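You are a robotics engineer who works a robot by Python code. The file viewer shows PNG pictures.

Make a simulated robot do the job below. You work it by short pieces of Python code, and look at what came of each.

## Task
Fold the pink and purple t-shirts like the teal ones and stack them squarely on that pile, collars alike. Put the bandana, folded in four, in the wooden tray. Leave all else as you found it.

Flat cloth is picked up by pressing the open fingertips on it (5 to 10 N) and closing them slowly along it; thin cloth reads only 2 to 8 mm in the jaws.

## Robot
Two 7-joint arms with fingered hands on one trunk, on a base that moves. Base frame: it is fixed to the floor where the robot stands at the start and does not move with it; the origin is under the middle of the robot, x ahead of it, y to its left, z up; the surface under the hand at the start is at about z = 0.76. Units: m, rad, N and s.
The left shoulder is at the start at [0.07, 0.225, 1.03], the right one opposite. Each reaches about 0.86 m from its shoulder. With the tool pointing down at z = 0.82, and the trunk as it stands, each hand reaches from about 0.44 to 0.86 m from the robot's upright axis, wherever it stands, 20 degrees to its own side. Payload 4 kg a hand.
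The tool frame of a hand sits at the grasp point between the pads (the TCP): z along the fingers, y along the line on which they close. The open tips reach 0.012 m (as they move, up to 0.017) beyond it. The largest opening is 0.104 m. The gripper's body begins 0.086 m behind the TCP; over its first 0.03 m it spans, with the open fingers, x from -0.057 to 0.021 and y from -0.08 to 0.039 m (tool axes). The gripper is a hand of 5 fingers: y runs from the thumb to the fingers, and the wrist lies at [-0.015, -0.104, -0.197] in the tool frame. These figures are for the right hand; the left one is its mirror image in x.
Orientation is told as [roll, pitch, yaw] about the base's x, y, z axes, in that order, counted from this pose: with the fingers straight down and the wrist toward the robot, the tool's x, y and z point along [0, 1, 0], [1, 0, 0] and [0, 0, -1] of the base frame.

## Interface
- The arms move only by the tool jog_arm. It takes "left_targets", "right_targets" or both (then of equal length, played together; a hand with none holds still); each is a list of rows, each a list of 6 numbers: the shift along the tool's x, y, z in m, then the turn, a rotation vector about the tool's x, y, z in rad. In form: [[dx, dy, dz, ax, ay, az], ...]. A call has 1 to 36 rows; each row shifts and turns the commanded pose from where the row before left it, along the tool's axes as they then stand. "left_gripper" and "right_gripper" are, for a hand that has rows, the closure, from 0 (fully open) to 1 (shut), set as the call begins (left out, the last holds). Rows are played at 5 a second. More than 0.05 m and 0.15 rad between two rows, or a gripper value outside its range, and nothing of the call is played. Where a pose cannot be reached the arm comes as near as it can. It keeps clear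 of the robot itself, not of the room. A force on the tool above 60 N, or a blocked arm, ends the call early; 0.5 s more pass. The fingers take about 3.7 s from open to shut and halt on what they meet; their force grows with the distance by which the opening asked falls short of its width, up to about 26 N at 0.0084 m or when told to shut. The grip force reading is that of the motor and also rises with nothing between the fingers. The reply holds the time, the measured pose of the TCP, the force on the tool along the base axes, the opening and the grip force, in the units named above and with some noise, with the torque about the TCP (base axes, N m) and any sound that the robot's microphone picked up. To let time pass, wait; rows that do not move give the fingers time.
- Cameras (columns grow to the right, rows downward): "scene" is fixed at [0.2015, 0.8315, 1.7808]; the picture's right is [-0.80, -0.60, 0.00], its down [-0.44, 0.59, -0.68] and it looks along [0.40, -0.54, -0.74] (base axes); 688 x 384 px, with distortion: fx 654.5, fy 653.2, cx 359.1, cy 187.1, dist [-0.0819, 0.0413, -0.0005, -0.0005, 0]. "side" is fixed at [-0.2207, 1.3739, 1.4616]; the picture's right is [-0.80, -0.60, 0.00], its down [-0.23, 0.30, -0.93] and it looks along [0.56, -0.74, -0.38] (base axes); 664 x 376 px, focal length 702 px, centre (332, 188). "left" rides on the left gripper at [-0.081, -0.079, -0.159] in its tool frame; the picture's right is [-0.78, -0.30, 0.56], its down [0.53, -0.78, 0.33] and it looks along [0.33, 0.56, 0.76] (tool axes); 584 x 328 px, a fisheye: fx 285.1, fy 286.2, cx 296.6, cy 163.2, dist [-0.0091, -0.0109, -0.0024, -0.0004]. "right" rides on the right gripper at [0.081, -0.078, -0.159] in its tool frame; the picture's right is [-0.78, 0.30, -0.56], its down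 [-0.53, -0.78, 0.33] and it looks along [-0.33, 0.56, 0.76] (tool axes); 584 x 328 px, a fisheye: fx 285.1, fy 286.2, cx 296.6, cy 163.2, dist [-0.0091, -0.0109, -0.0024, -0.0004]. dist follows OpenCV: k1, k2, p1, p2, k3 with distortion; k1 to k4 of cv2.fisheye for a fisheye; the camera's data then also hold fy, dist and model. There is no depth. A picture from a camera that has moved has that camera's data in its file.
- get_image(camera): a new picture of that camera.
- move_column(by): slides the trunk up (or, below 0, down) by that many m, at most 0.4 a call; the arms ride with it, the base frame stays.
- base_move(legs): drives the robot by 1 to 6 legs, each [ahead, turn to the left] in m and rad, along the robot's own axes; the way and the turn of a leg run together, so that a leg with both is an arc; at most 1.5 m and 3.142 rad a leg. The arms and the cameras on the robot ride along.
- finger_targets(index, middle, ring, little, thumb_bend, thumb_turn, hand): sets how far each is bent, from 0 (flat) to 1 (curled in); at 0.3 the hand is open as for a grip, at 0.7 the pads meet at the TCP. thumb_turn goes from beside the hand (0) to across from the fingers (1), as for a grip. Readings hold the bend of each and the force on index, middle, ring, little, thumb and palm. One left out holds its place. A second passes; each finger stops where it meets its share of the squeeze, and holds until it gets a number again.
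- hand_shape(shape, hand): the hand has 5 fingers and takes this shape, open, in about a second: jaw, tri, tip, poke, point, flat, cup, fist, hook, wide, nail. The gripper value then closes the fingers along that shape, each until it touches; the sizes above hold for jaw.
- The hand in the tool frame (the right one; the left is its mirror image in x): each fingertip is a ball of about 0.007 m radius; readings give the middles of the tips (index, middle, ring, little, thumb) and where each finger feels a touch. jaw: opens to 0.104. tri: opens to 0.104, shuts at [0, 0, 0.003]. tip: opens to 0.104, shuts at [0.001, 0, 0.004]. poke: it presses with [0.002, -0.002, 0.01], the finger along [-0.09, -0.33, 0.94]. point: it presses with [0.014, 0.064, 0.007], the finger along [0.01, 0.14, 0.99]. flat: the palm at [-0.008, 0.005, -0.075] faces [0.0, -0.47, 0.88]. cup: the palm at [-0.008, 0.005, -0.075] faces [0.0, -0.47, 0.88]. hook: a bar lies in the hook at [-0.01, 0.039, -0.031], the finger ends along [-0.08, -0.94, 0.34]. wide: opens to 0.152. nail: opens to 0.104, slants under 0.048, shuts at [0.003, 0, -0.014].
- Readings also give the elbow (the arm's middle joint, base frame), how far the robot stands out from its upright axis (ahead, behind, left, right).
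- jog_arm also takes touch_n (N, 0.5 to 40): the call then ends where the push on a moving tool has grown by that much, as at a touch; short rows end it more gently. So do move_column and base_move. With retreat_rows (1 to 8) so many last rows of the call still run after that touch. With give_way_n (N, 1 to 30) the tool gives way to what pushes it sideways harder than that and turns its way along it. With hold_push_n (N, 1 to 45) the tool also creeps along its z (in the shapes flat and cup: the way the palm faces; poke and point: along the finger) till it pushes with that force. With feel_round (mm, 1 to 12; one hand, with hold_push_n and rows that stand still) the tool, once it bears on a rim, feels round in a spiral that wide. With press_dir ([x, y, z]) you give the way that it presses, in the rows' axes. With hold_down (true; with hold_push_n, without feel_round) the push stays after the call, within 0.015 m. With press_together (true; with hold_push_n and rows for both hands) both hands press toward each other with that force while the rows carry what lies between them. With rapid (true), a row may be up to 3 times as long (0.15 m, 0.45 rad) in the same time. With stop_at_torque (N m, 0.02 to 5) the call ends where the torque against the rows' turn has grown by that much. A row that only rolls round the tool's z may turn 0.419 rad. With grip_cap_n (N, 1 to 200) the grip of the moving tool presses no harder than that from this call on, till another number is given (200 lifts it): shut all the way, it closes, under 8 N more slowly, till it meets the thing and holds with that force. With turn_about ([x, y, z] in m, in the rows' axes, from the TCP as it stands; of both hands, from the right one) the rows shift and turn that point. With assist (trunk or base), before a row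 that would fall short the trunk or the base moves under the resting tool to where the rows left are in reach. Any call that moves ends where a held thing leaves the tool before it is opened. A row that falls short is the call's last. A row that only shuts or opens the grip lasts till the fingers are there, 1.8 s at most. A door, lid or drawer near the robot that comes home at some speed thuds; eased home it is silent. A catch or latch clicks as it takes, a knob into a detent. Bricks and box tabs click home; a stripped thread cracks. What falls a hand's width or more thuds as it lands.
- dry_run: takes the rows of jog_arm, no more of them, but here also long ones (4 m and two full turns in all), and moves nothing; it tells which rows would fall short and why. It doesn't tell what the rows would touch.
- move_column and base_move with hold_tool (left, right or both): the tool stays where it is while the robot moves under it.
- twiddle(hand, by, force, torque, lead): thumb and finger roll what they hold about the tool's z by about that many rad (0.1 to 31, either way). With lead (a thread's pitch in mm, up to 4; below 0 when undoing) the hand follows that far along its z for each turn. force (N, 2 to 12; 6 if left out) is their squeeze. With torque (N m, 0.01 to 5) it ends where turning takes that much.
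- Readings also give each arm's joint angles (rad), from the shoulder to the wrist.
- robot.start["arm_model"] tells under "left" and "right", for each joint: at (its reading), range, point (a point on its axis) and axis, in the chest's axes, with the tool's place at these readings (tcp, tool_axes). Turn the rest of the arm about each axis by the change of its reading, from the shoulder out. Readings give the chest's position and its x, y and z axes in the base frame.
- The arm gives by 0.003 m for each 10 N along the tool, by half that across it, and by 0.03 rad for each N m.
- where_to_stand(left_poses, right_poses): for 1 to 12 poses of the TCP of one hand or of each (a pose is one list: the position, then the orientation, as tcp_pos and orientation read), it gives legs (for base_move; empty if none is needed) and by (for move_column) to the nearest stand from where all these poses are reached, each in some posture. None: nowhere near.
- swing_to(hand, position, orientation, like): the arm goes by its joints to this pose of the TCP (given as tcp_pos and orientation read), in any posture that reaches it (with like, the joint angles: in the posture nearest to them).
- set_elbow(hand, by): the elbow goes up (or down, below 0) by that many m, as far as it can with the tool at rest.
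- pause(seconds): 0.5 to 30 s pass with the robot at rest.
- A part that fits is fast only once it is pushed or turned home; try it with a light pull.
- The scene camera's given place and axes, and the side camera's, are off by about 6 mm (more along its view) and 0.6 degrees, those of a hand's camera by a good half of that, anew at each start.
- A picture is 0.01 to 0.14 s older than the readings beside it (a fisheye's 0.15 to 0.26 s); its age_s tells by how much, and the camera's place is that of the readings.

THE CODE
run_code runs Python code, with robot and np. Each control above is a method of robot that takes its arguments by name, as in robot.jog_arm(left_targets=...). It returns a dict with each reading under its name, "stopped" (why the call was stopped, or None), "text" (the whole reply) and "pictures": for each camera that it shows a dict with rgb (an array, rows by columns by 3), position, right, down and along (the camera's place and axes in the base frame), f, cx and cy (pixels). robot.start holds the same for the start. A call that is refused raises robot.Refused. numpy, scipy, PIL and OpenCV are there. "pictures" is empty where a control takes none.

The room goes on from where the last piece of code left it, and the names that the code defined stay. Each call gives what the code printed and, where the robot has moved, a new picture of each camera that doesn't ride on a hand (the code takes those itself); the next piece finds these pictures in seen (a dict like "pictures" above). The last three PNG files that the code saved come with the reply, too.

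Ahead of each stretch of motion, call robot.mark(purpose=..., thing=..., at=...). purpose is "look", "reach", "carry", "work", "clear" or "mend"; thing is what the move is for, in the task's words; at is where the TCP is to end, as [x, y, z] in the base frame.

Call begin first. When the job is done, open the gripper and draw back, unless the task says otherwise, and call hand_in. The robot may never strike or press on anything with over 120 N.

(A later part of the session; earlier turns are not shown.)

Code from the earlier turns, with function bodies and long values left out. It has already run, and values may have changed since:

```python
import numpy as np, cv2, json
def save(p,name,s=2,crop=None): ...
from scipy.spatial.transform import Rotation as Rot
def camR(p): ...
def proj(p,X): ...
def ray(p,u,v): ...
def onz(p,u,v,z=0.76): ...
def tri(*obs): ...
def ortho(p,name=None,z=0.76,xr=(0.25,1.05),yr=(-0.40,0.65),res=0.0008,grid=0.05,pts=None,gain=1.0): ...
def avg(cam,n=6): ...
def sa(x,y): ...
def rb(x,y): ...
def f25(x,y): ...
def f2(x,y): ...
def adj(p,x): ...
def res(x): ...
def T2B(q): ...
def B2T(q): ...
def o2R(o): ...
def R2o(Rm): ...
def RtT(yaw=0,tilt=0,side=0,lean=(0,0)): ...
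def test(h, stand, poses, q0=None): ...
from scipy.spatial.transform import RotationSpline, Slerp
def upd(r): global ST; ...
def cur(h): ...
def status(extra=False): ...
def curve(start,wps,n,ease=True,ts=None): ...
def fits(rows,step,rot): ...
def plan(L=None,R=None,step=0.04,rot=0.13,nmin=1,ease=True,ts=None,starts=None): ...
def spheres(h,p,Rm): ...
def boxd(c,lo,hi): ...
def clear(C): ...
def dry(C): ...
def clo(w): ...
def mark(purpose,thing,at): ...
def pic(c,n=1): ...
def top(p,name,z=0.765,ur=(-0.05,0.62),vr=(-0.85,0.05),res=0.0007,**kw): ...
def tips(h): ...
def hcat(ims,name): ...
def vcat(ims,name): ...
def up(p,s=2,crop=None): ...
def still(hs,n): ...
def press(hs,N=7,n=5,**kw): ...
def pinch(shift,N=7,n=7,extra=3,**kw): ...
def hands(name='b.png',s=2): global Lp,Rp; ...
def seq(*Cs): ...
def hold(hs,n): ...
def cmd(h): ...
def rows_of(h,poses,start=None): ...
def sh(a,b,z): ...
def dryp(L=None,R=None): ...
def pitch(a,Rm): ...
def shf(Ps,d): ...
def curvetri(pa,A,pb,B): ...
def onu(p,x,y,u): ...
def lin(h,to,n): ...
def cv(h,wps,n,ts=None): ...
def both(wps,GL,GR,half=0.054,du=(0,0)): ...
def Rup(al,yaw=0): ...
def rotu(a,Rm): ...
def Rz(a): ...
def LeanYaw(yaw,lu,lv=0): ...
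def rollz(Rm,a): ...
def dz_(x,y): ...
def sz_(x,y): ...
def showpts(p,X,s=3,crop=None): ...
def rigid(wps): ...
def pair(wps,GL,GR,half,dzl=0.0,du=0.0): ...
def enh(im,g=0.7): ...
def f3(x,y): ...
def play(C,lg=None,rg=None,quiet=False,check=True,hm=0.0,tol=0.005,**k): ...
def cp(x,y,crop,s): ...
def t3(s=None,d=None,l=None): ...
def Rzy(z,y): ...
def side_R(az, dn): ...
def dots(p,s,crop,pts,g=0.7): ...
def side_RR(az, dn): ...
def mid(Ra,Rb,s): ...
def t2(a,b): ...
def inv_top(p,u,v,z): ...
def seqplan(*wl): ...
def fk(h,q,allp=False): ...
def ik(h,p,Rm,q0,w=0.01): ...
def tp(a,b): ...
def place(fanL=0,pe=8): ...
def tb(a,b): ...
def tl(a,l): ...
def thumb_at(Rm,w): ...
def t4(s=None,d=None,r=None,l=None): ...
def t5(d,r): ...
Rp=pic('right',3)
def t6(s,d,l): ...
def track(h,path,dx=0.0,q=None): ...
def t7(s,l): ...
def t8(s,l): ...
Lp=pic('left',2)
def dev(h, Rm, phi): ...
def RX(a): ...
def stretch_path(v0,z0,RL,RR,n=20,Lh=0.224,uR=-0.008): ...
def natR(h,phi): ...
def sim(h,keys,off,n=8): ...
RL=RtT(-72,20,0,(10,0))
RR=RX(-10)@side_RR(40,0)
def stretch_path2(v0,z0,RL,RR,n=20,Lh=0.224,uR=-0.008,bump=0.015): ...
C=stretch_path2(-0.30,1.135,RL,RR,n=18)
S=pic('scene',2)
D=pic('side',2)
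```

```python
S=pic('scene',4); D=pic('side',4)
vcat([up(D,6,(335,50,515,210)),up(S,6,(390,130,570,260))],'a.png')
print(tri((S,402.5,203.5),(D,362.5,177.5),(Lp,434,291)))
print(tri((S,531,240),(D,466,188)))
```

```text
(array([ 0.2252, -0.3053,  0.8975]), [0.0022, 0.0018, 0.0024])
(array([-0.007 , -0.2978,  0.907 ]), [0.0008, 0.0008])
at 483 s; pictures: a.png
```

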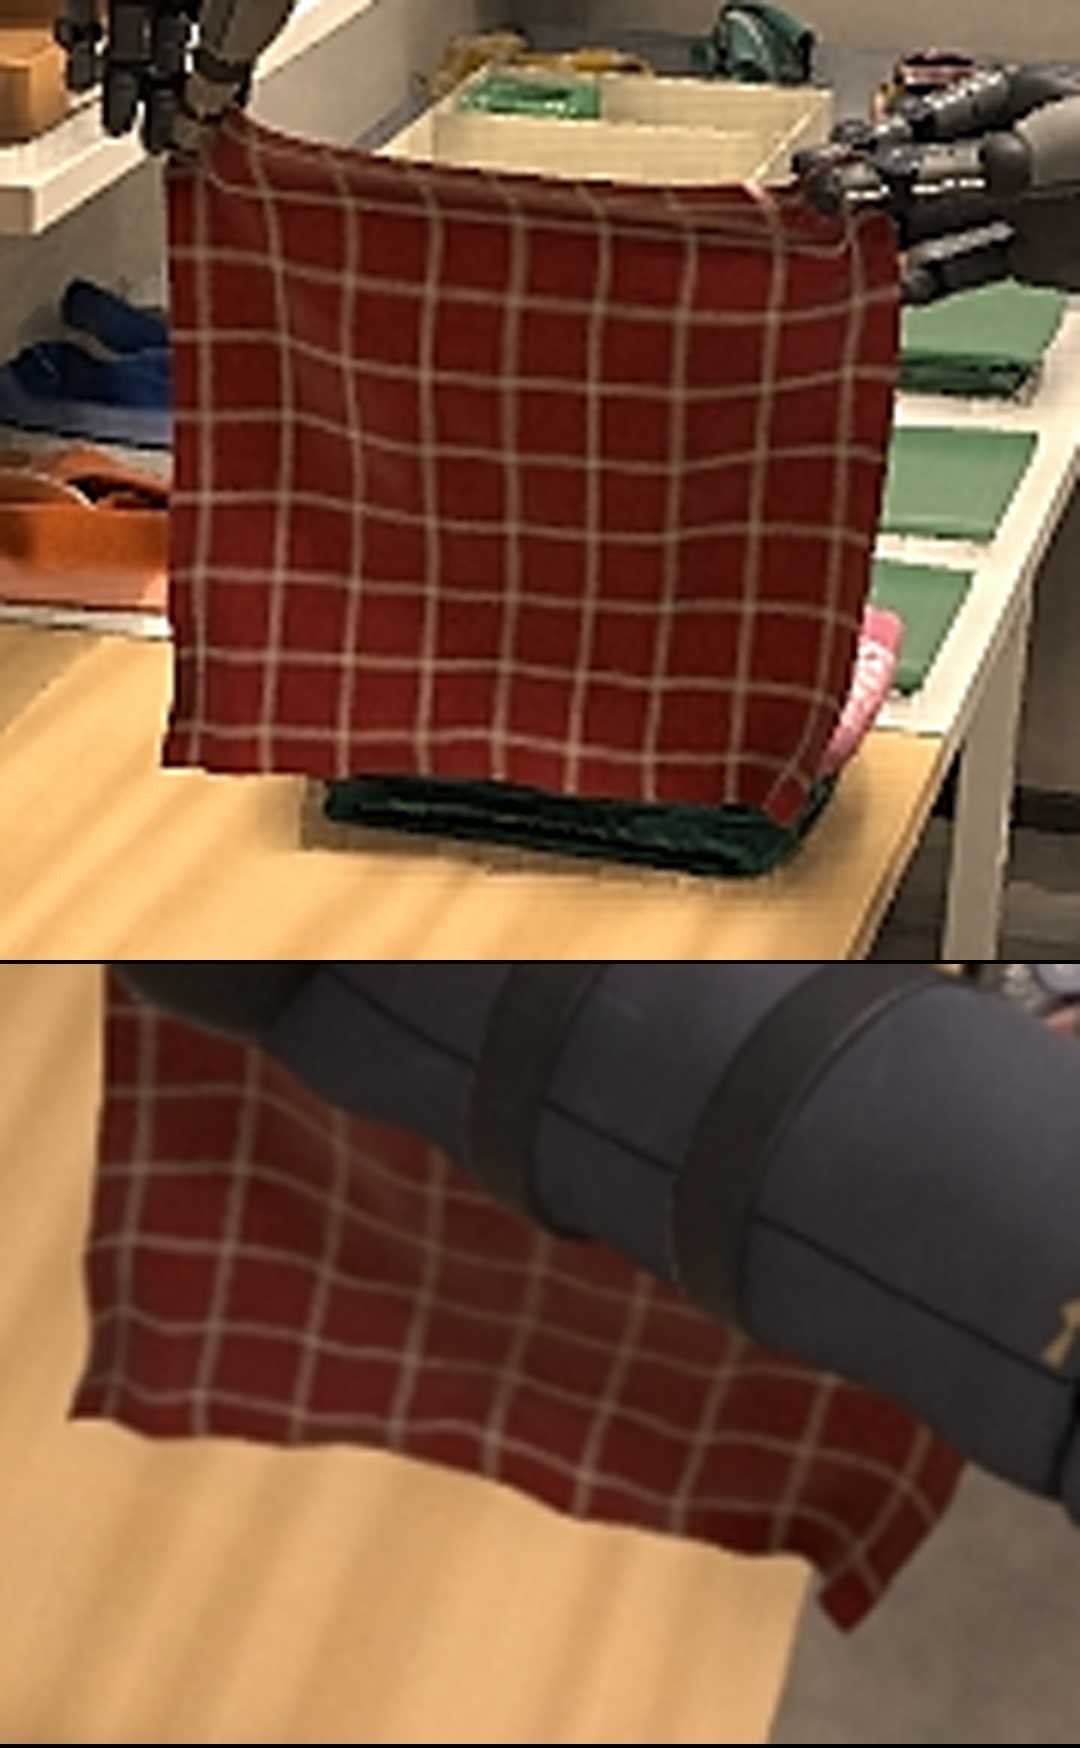

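```python
mark('work','bandana',(0.207,-0.445,0.872))
r=upd(robot.move_column(by=-0.08)); status()
uL,uR=0.206,-0.014
RL1=RtT(-65,15,0,(15,0)); RR1=RX(-15)@side_RR(32,0)
Rl0,Rr0=cur('left')[1],cur('right')[1]
W=[(-0.300,1.018,0.15),(-0.322,0.992,0.3),(-0.375,0.948,0.6),(-0.445,0.872,1.0)]
C=plan(L=[((uL,v,z),mid(Rl0,RL1,s)) for v,z,s in W],R=[((uR,v,z),mid(Rr0,RR1,s)) for v,z,s in W],nmin=18)
print(clear(C)); print(dryp(C['left'],C['right']))
play(C)
S=pic('scene',3); D=pic('side',3); vcat([up(D,5,(300,110,540,270)),up(S,5,(340,90,580,290))],'a.png'); hands()
```

```text
t 484.7 stopped None base [-0.498 -0.323] hd 0.2 chest z 1.1208
  left [ 0.2127 -0.2995  1.0573] rpy [ 10. -23. -76.] F [-2.3 -0.6  0.5] open 0.0 grip 26.3 ff [0.1, 0.0, 0.0, 0.0, 0.1, 0.0] elb [-0.13 -0.01  1.23]
  right [-0.0094 -0.3005  1.0559] rpy [ 84.  -8. -50.] F [ 7.5 -0.   3.8] open 0.0 grip 26.6 ff [0.1, 0.1, 0.0, 0.0, 0.0, 0.0] elb [-0.13 -0.64  1.  ]
{'left': {'shelf': np.float64(0.063), 'wall': np.float64(0.338), 'table': np.float64(0.127)}, 'right': {'shelf': np.float64(0.291), 'wall': np.float64(0.58), 'table': np.float64(0.082)}, 'hands': np.float64(0.12)}
every row is in reach
t 488.9 stopped None base [-0.498 -0.323] hd 0.2 chest z 1.1204
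  left [ 0.2074 -0.4465  0.8713] rpy [ 14. -21. -69.] F [-2.2 -1.1  1.6] open 0.0 grip 26.2 ff [0.1, 0.0, 0.1, 0.1, 0.0, 0.0] elb [-0.1  -0.11  1.14]
  right [-0.014  -0.4445  0.8718] rpy [ 82. -13. -57.] F [ 6.5 -0.2  2.2] open 0.0 grip 25.8 ff [0.0, 0.0, 0.0, 0.0, 0.0, 0.0] elb [-0.3  -0.77  0.9 ]
at 489 s; pictures: scene, side, a.png, b.png
```

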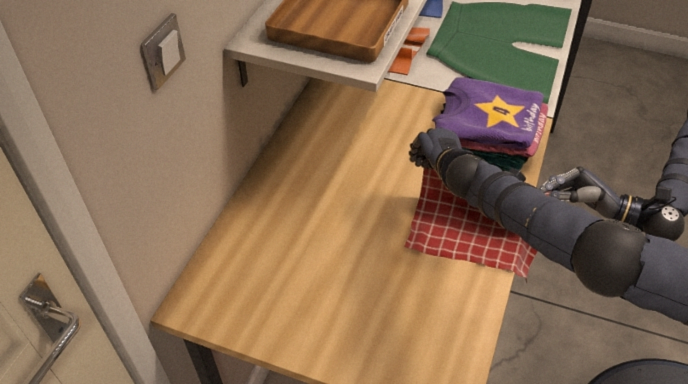

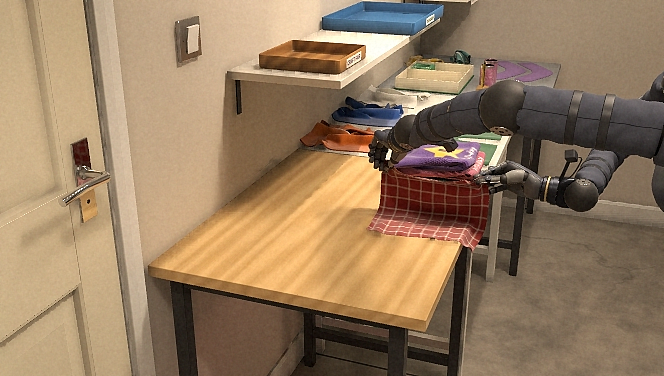

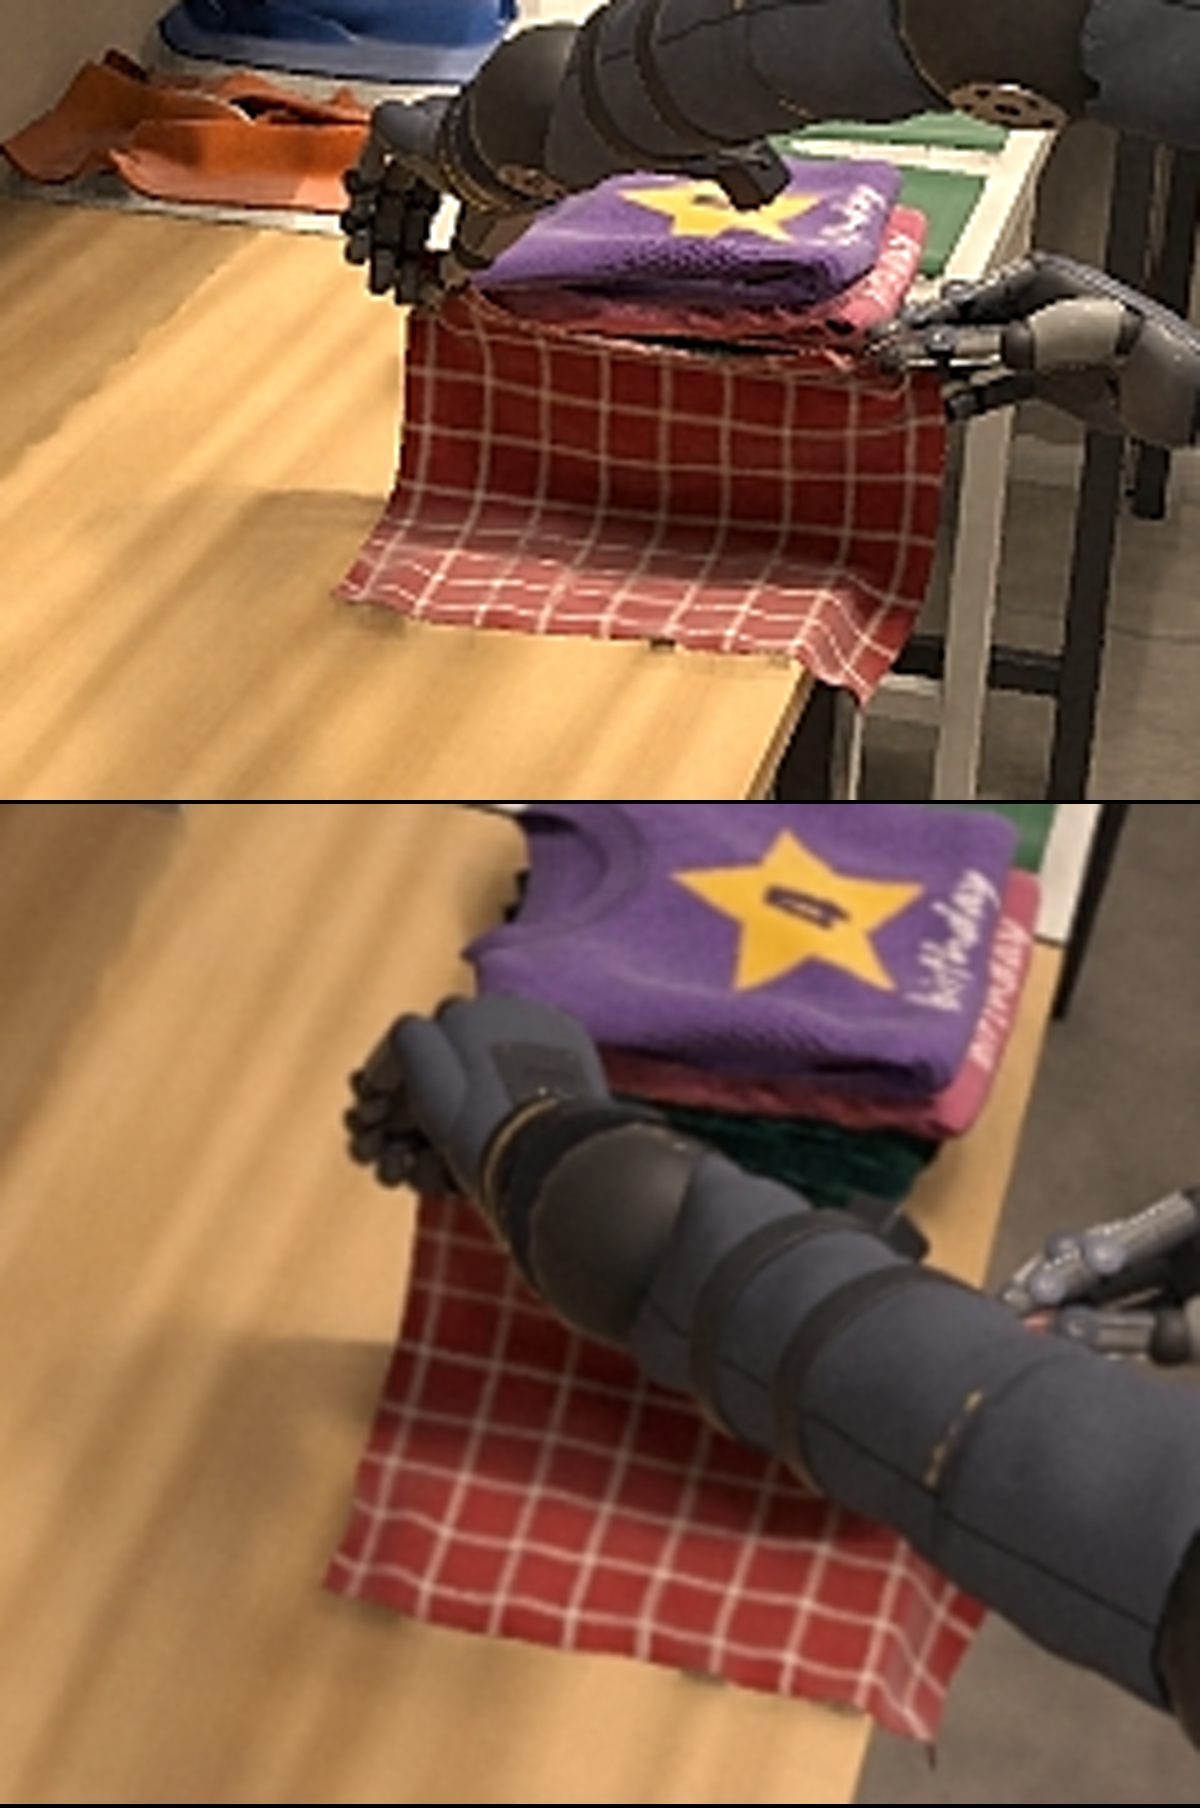

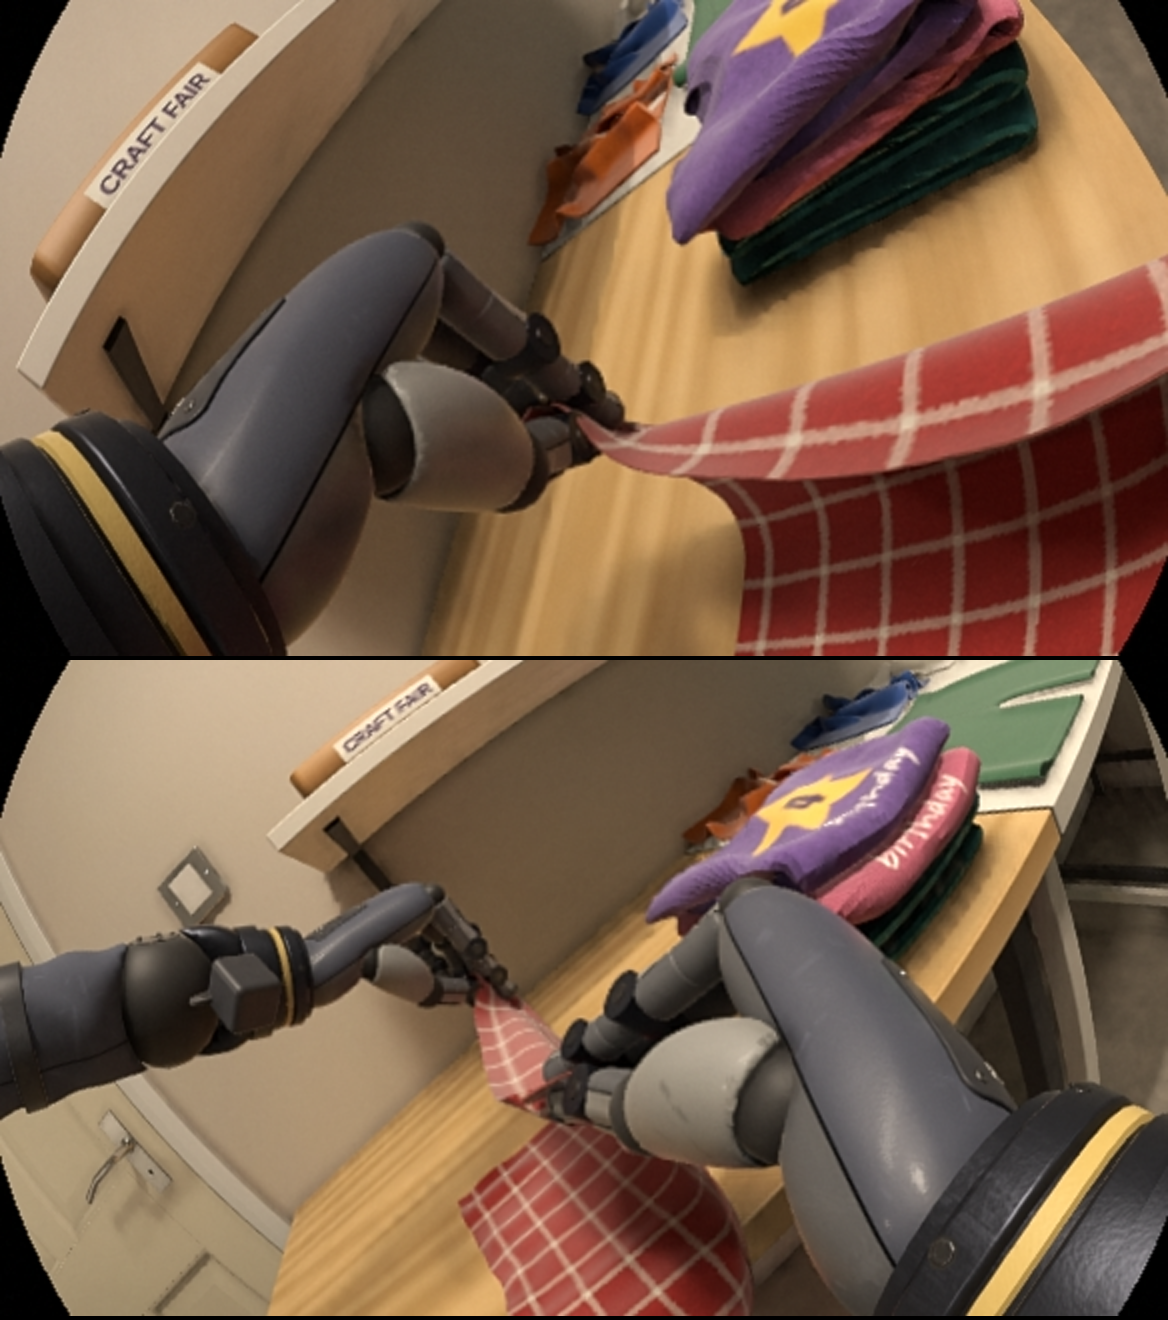

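```python
print(tri((S,*cp(325,1588-803,(340,90),5)),(D,*cp(330,594,(300,110),5)),(Rp,229.5,(1200-660)/2)))
print(tri((S,*cp(933,1762-803,(340,90),5)),(D,*cp(863,706,(300,110),5))))
top(S,'a.png',z=0.763,ur=(-0.08,0.3),vr=(-0.55,-0.22),res=0.0004)
```

```text
(array([ 0.2167, -0.3141,  0.7681]), [0.0019, 0.0012, 0.0011])
(array([-0.0246, -0.3306,  0.7469]), [0.0005, 0.0005])
at 489 s; pictures: a.png
```

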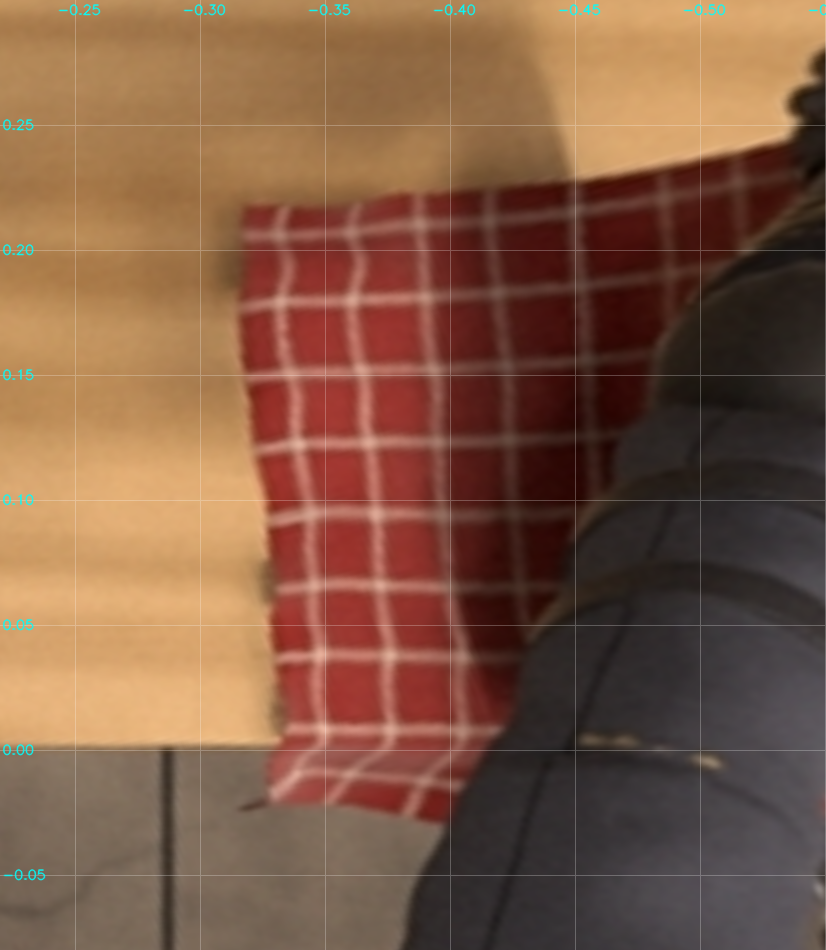

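```python
RL2=RtT(-62,40,0,(4,0)); RR2=RtT(26,68)
Rl0,Rr0=cur('left')[1],cur('right')[1]
pL=np.array([0.206,-0.329,0.787]); pR=np.array([-0.016,-0.349,0.781])
Lw=[((0.207,-0.405,0.864),mid(Rl0,RL2,0.35)),((0.2065,-0.360,0.832),mid(Rl0,RL2,0.7)),(pL,RL2)]
Rw=[((-0.015,-0.413,0.862),mid(Rr0,RR2,0.35)),((-0.0155,-0.375,0.828),mid(Rr0,RR2,0.7)),(pR,RR2)]
C=plan(L=Lw,R=Rw,nmin=16,ts=np.array([0.33,0.67,1.0]))
print(len(C['left']),clear(C)); print(dryp(C['left'],C['right']))
print([round(float(np.linalg.norm(a[0]-b[0])),3) for a,b in zip(C['left'],C['right'])])
mark('work','bandana',pL)
play(C)
S=pic('scene',3); D=pic('side',3); vcat([up(D,5,(300,130,540,290)),up(S,5,(340,120,580,320))],'a.png'); hands()
```

```text
16 {'left': {'shelf': np.float64(0.115), 'wall': np.float64(0.342), 'table': np.float64(0.02)}, 'right': {'shelf': np.float64(0.344), 'wall': np.float64(0.588), 'table': np.float64(0.047)}, 'hands': np.float64(0.112)}
every row is in reach
[0.221, 0.222, 0.222, 0.222, 0.222, 0.222, 0.222, 0.222, 0.222, 0.223, 0.223, 0.223, 0.223, 0.223, 0.223, 0.223]
t 492.6 stopped None base [-0.498 -0.323] hd 0.2 chest z 1.1207
  left [ 0.2068 -0.3286  0.7873] rpy [  5. -42. -65.] F [ 0.6 -2.8  0.7] open 0.0 grip 25.1 ff [0.0, 0.0, 0.0, 0.0, 0.0, 0.0] elb [-0.14 -0.01  0.98]
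  right [-0.0159 -0.349   0.7812] rpy [  0. -67.  26.] F [ 1.7 -1.1  2.8] open 0.0 grip 25.8 ff [0.0, 0.1, 0.0, 0.0, 0.1, 0.1] elb [-0.25 -0.73  0.91]
at 493 s; pictures: scene, side, a.png, b.png
```

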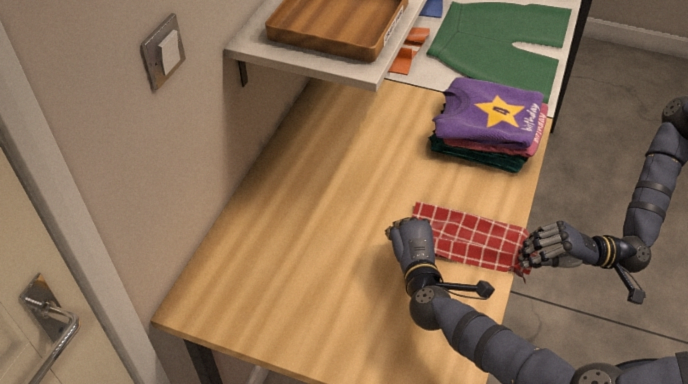

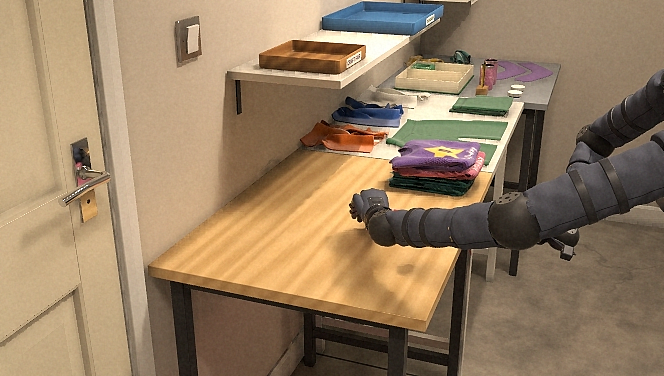

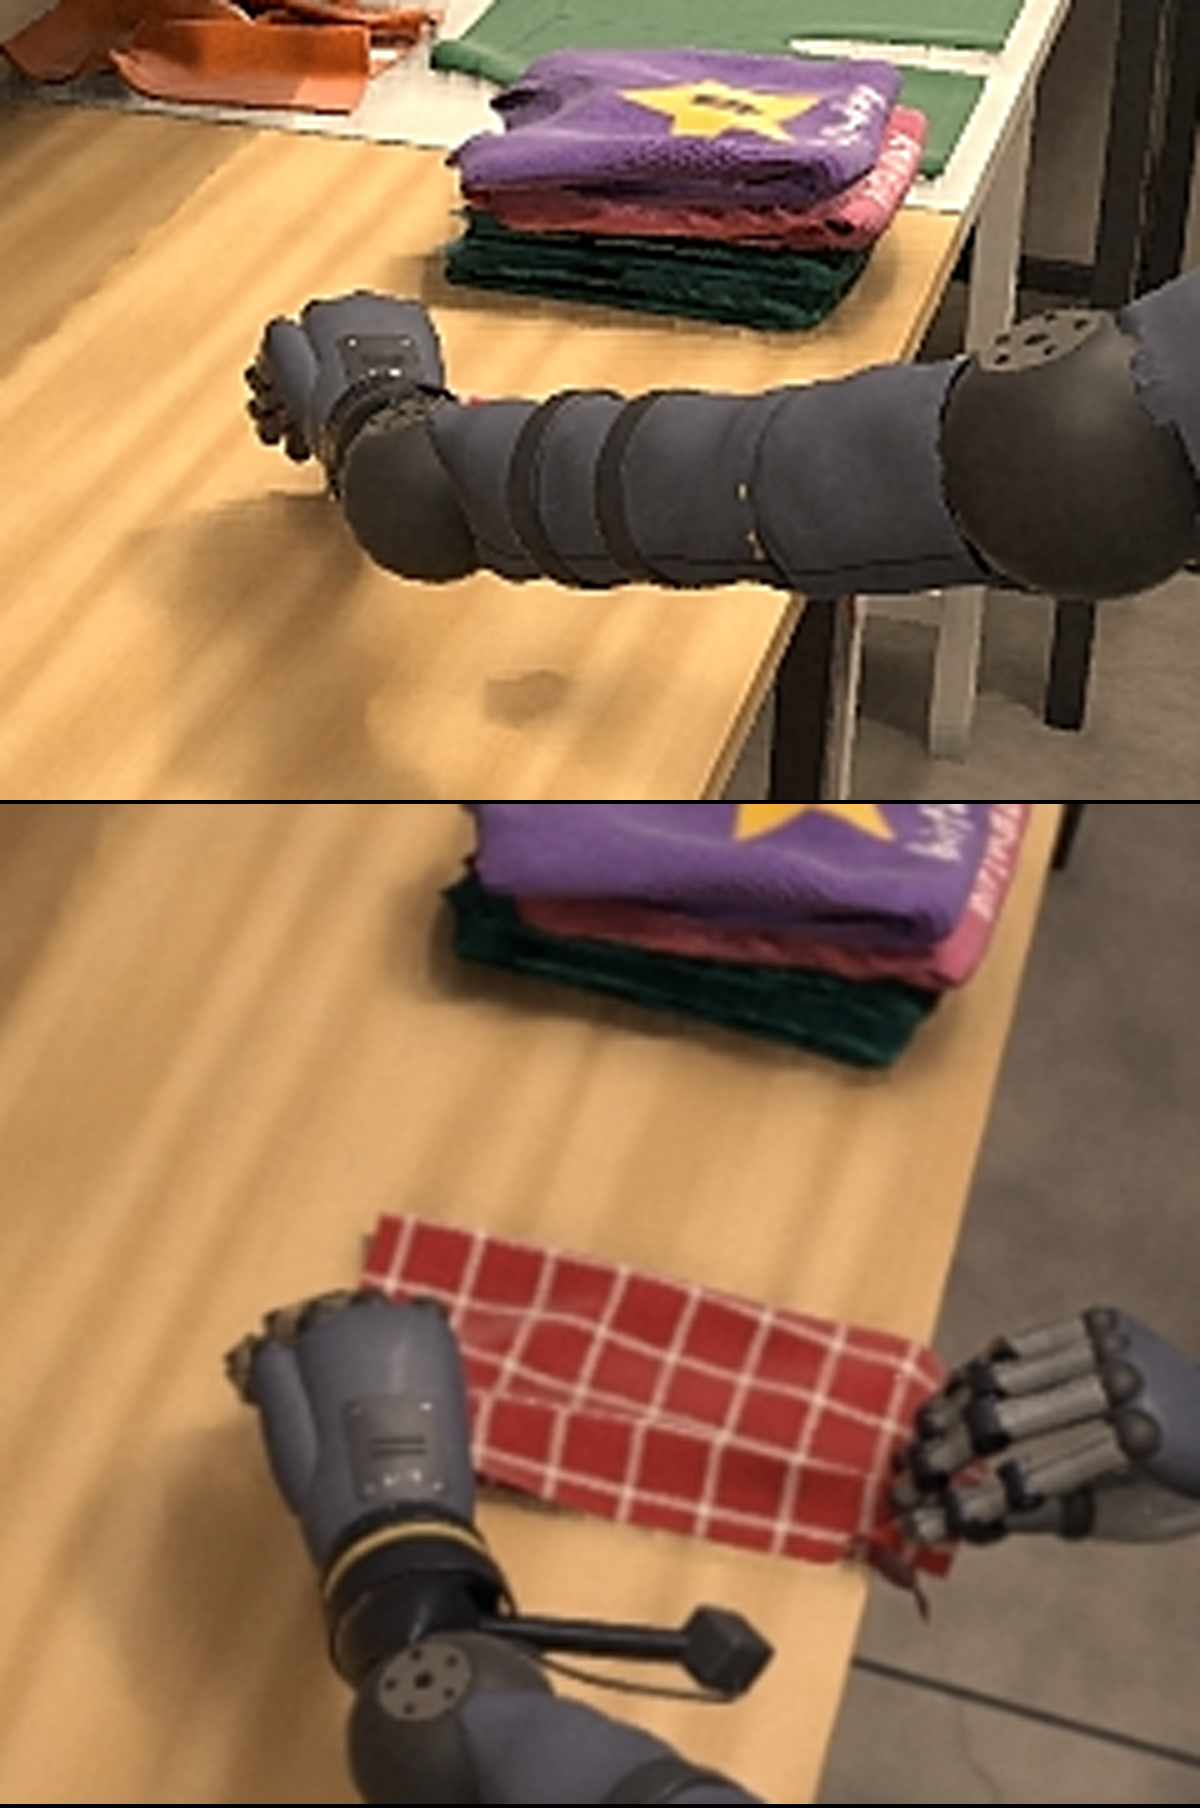

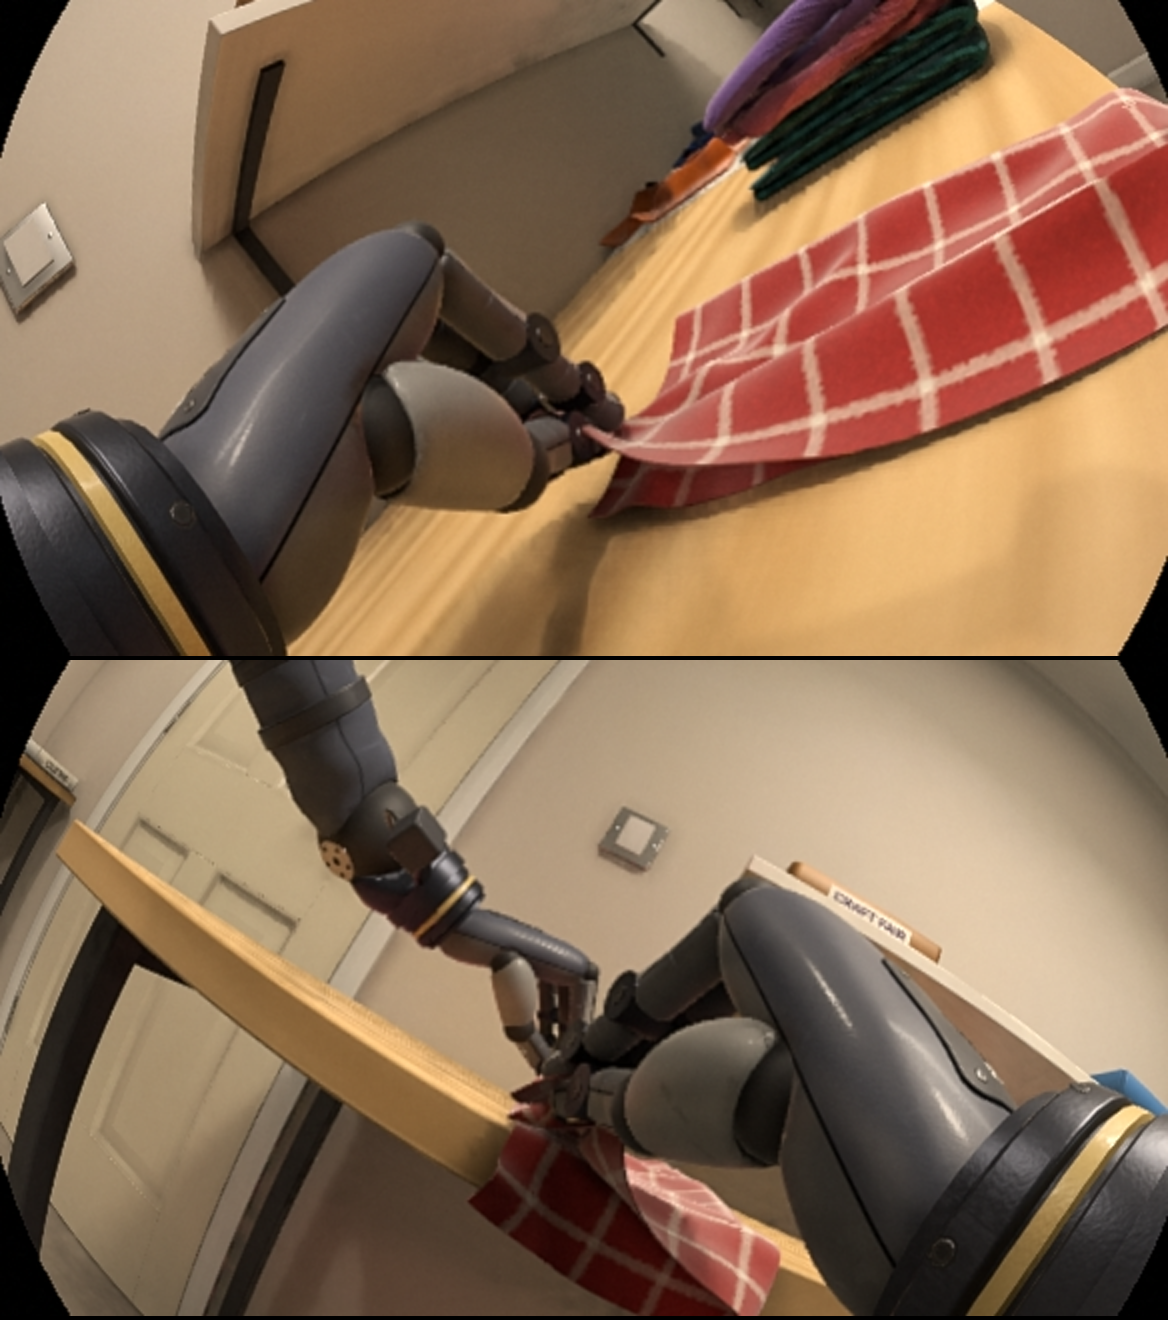

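```python
top(S,'a.png',z=0.77,ur=(-0.08,0.3),vr=(-0.55,-0.22),res=0.0004)
top(Lp,'c.png',z=0.768,ur=(-0.08,0.3),vr=(-0.55,-0.22),res=0.0004)
print(tri((S,*cp(380,1215-803,(340,120),5)),(Lp,338.5,159)))
print(onz(Lp,295,258,0.768))
```

```text
(array([ 0.2275, -0.4206,  0.7786]), [0.0008, 0.0008])
[ 0.21750775 -0.30887993  0.768     ]
at 493 s; pictures: a.png, c.png
```

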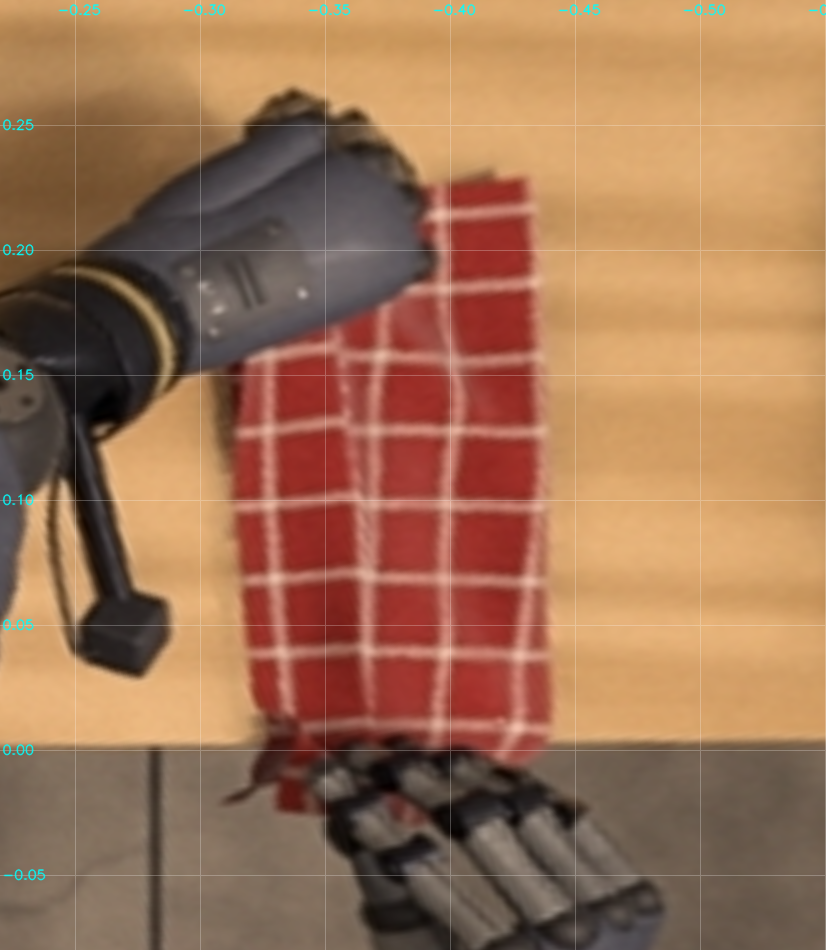

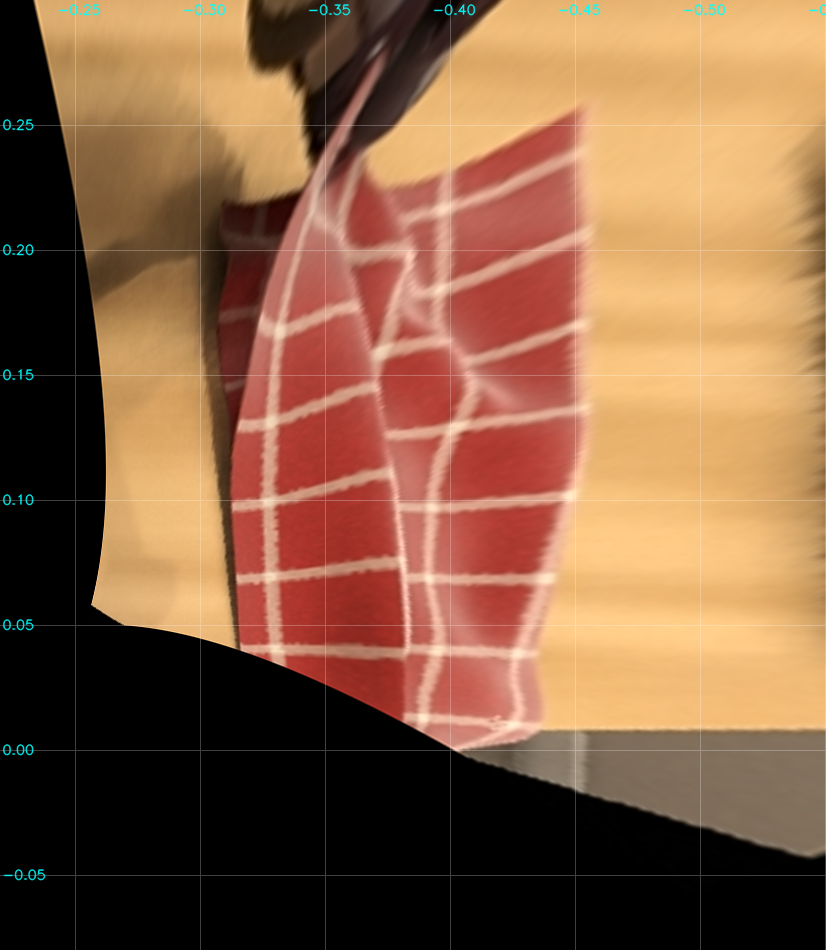

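```python
Rl0,Rr0=cur('left')[1],cur('right')[1]
RLm=RtT(-62,30,0,(10,0)); RRm=mid(RR1,Rr0,0.6)
uL,uR=0.2085,-0.0155
L1=[((0.207,-0.385,0.836),mid(Rl0,RLm,0.5)),((uL,-0.445,0.855),RLm),((uL,-0.468,0.845),RLm)]
R1=[((uR,-0.405,0.828),mid(Rr0,RRm,0.5)),((uR,-0.466,0.846),RRm),((uR,-0.490,0.836),RRm)]
pL=np.array([0.2085,-0.346,0.785]); pR=np.array([-0.015,-0.374,0.779])
L2=[((uL,-0.430,0.838),mid(RLm,Rl0,0.35)),((uL,-0.386,0.808),mid(RLm,Rl0,0.7)),(pL,Rl0)]
R2=[((uR,-0.454,0.829),mid(RRm,Rr0,0.35)),((uR,-0.412,0.801),mid(RRm,Rr0,0.7)),(pR,Rr0)]
C=seq(*seqplan(dict(L=L1,R=R1,nmin=11,ts=np.array([0.45,0.82,1.0])),dict(L=L2,R=R2,nmin=13,ts=np.array([0.3,0.67,1.0]))))
print(len(C['left']),clear(C)); print(dryp(C['left'],C['right']))
print([round(float(np.linalg.norm(a[0]-b[0])),3) for a,b in zip(C['left'],C['right'])])
print('pile',min(boxd(c,(0.02,-0.78,0.76),(0.26,-0.572,0.865))-r for h in C for p,Rm in C[h] for c,r in spheres(h,p,Rm)))
mark('work','bandana',pL)
play(C)
S=pic('scene',3); top(S,'a.png',z=0.77,ur=(-0.08,0.3),vr=(-0.55,-0.22),res=0.0004); hands()
```

```text
24 {'left': {'shelf': np.float64(0.134), 'wall': np.float64(0.342), 'table': np.float64(0.018)}, 'right': {'shelf': np.float64(0.344), 'wall': np.float64(0.588), 'table': np.float64(0.045)}, 'hands': np.float64(0.112)}
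every row is in reach
[0.224, 0.224, 0.223, 0.223, 0.224, 0.224, 0.225, 0.225, 0.225, 0.225, 0.225, 0.225, 0.225, 0.225, 0.225, 0.225, 0.226, 0.226, 0.226, 0.226, 0.226, 0.225, 0.225, 0.225]
pile 0.025521921286647355
t 497.9 stopped None base [-0.498 -0.323] hd 0.2 chest z 1.1207
  left [ 0.2081 -0.3461  0.7846] rpy [  5. -42. -65.] F [ 0.2 -4.3  0.9] open 0.0 grip 25.6 ff [0.1, 0.0, 0.0, 0.0, 0.0, 0.1] elb [-0.14 -0.03  0.98]
  right [-0.0152 -0.3737  0.7786] rpy [  1. -68.  25.] F [ 1.8 -1.8  2. ] open 0.0 grip 25.7 ff [0.0, 0.0, 0.1, 0.1, 0.0, 0.0] elb [-0.26 -0.75  0.91]
at 498 s; pictures: scene, side, a.png, b.png
```

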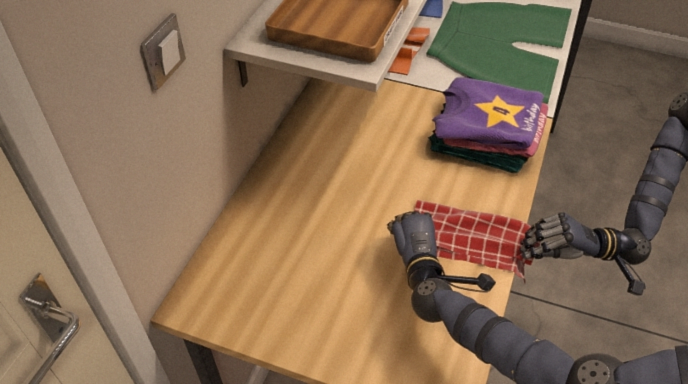

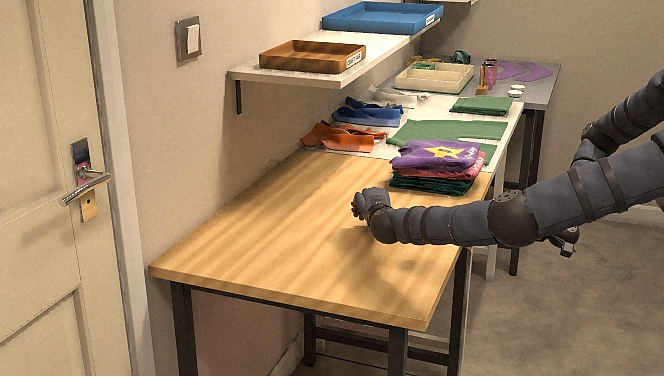

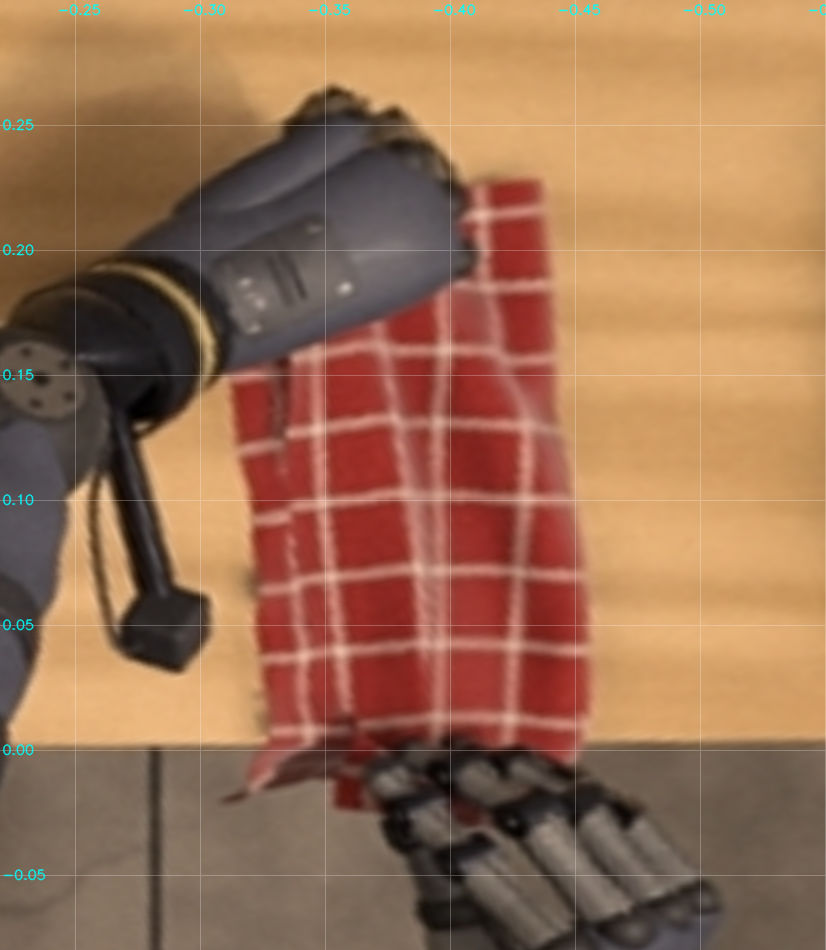

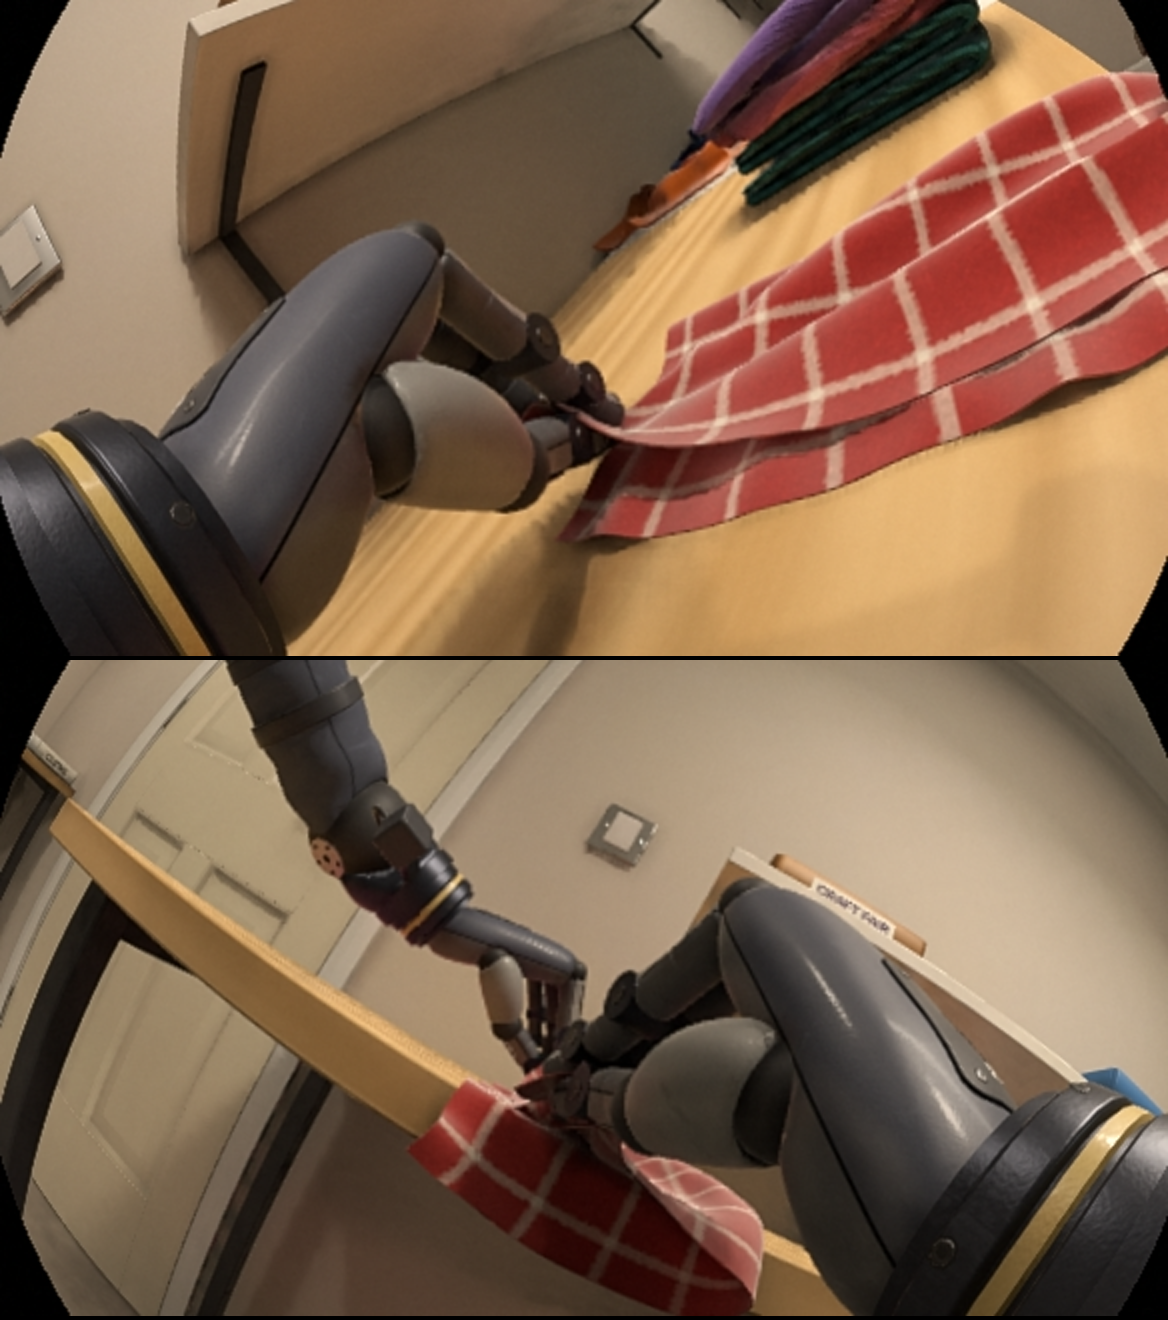

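```python
(pl,Rl0),(pr,Rr0)=cur('left'),cur('right')
mark('clear','bandana',pl+[0,0.04,0.015])
C0=plan(L=[(pl+[0,0.007,0.002],Rl0)],R=[(pr+[0,0.007,0.0],Rr0)],nmin=2); _=play(C0,quiet=True)
C=plan(L=[(pl+[0,0.010,0.006],Rl0),(pl+[-0.004,0.04,0.016],Rl0)],R=[(pr+[-0.002,0.009,0.002],Rr0),(pr+[-0.04,0.006,0.004],Rr0)],nmin=10,ts=np.array([0.55,1.0]),ease=False)
play(C,lg=clo(0.024),rg=clo(0.03))
S=pic('scene',3); top(S,'a.png',z=0.77,ur=(-0.08,0.3),vr=(-0.55,-0.22),res=0.0004); hands()
```

```text
t 502.4 stopped None base [-0.498 -0.323] hd 0.2 chest z 1.1199
  left [ 0.2042 -0.3062  0.8003] rpy [  5. -42. -65.] F [-0.4 -2.7  0.8] open 0.0246 grip 0.0 ff [0.0, 0.1, 0.1, 0.0, 0.0, 0.0] elb [-0.15  0.01  0.99]
  right [-0.0554 -0.3685  0.782 ] rpy [  0. -68.  26.] F [ 1.6 -0.3  0.7] open 0.0305 grip 0.0 ff [0.0, 0.1, 0.0, 0.0, 0.0, 0.0] elb [-0.28 -0.75  0.91]
at 502 s; pictures: scene, side, a.png, b.png
```

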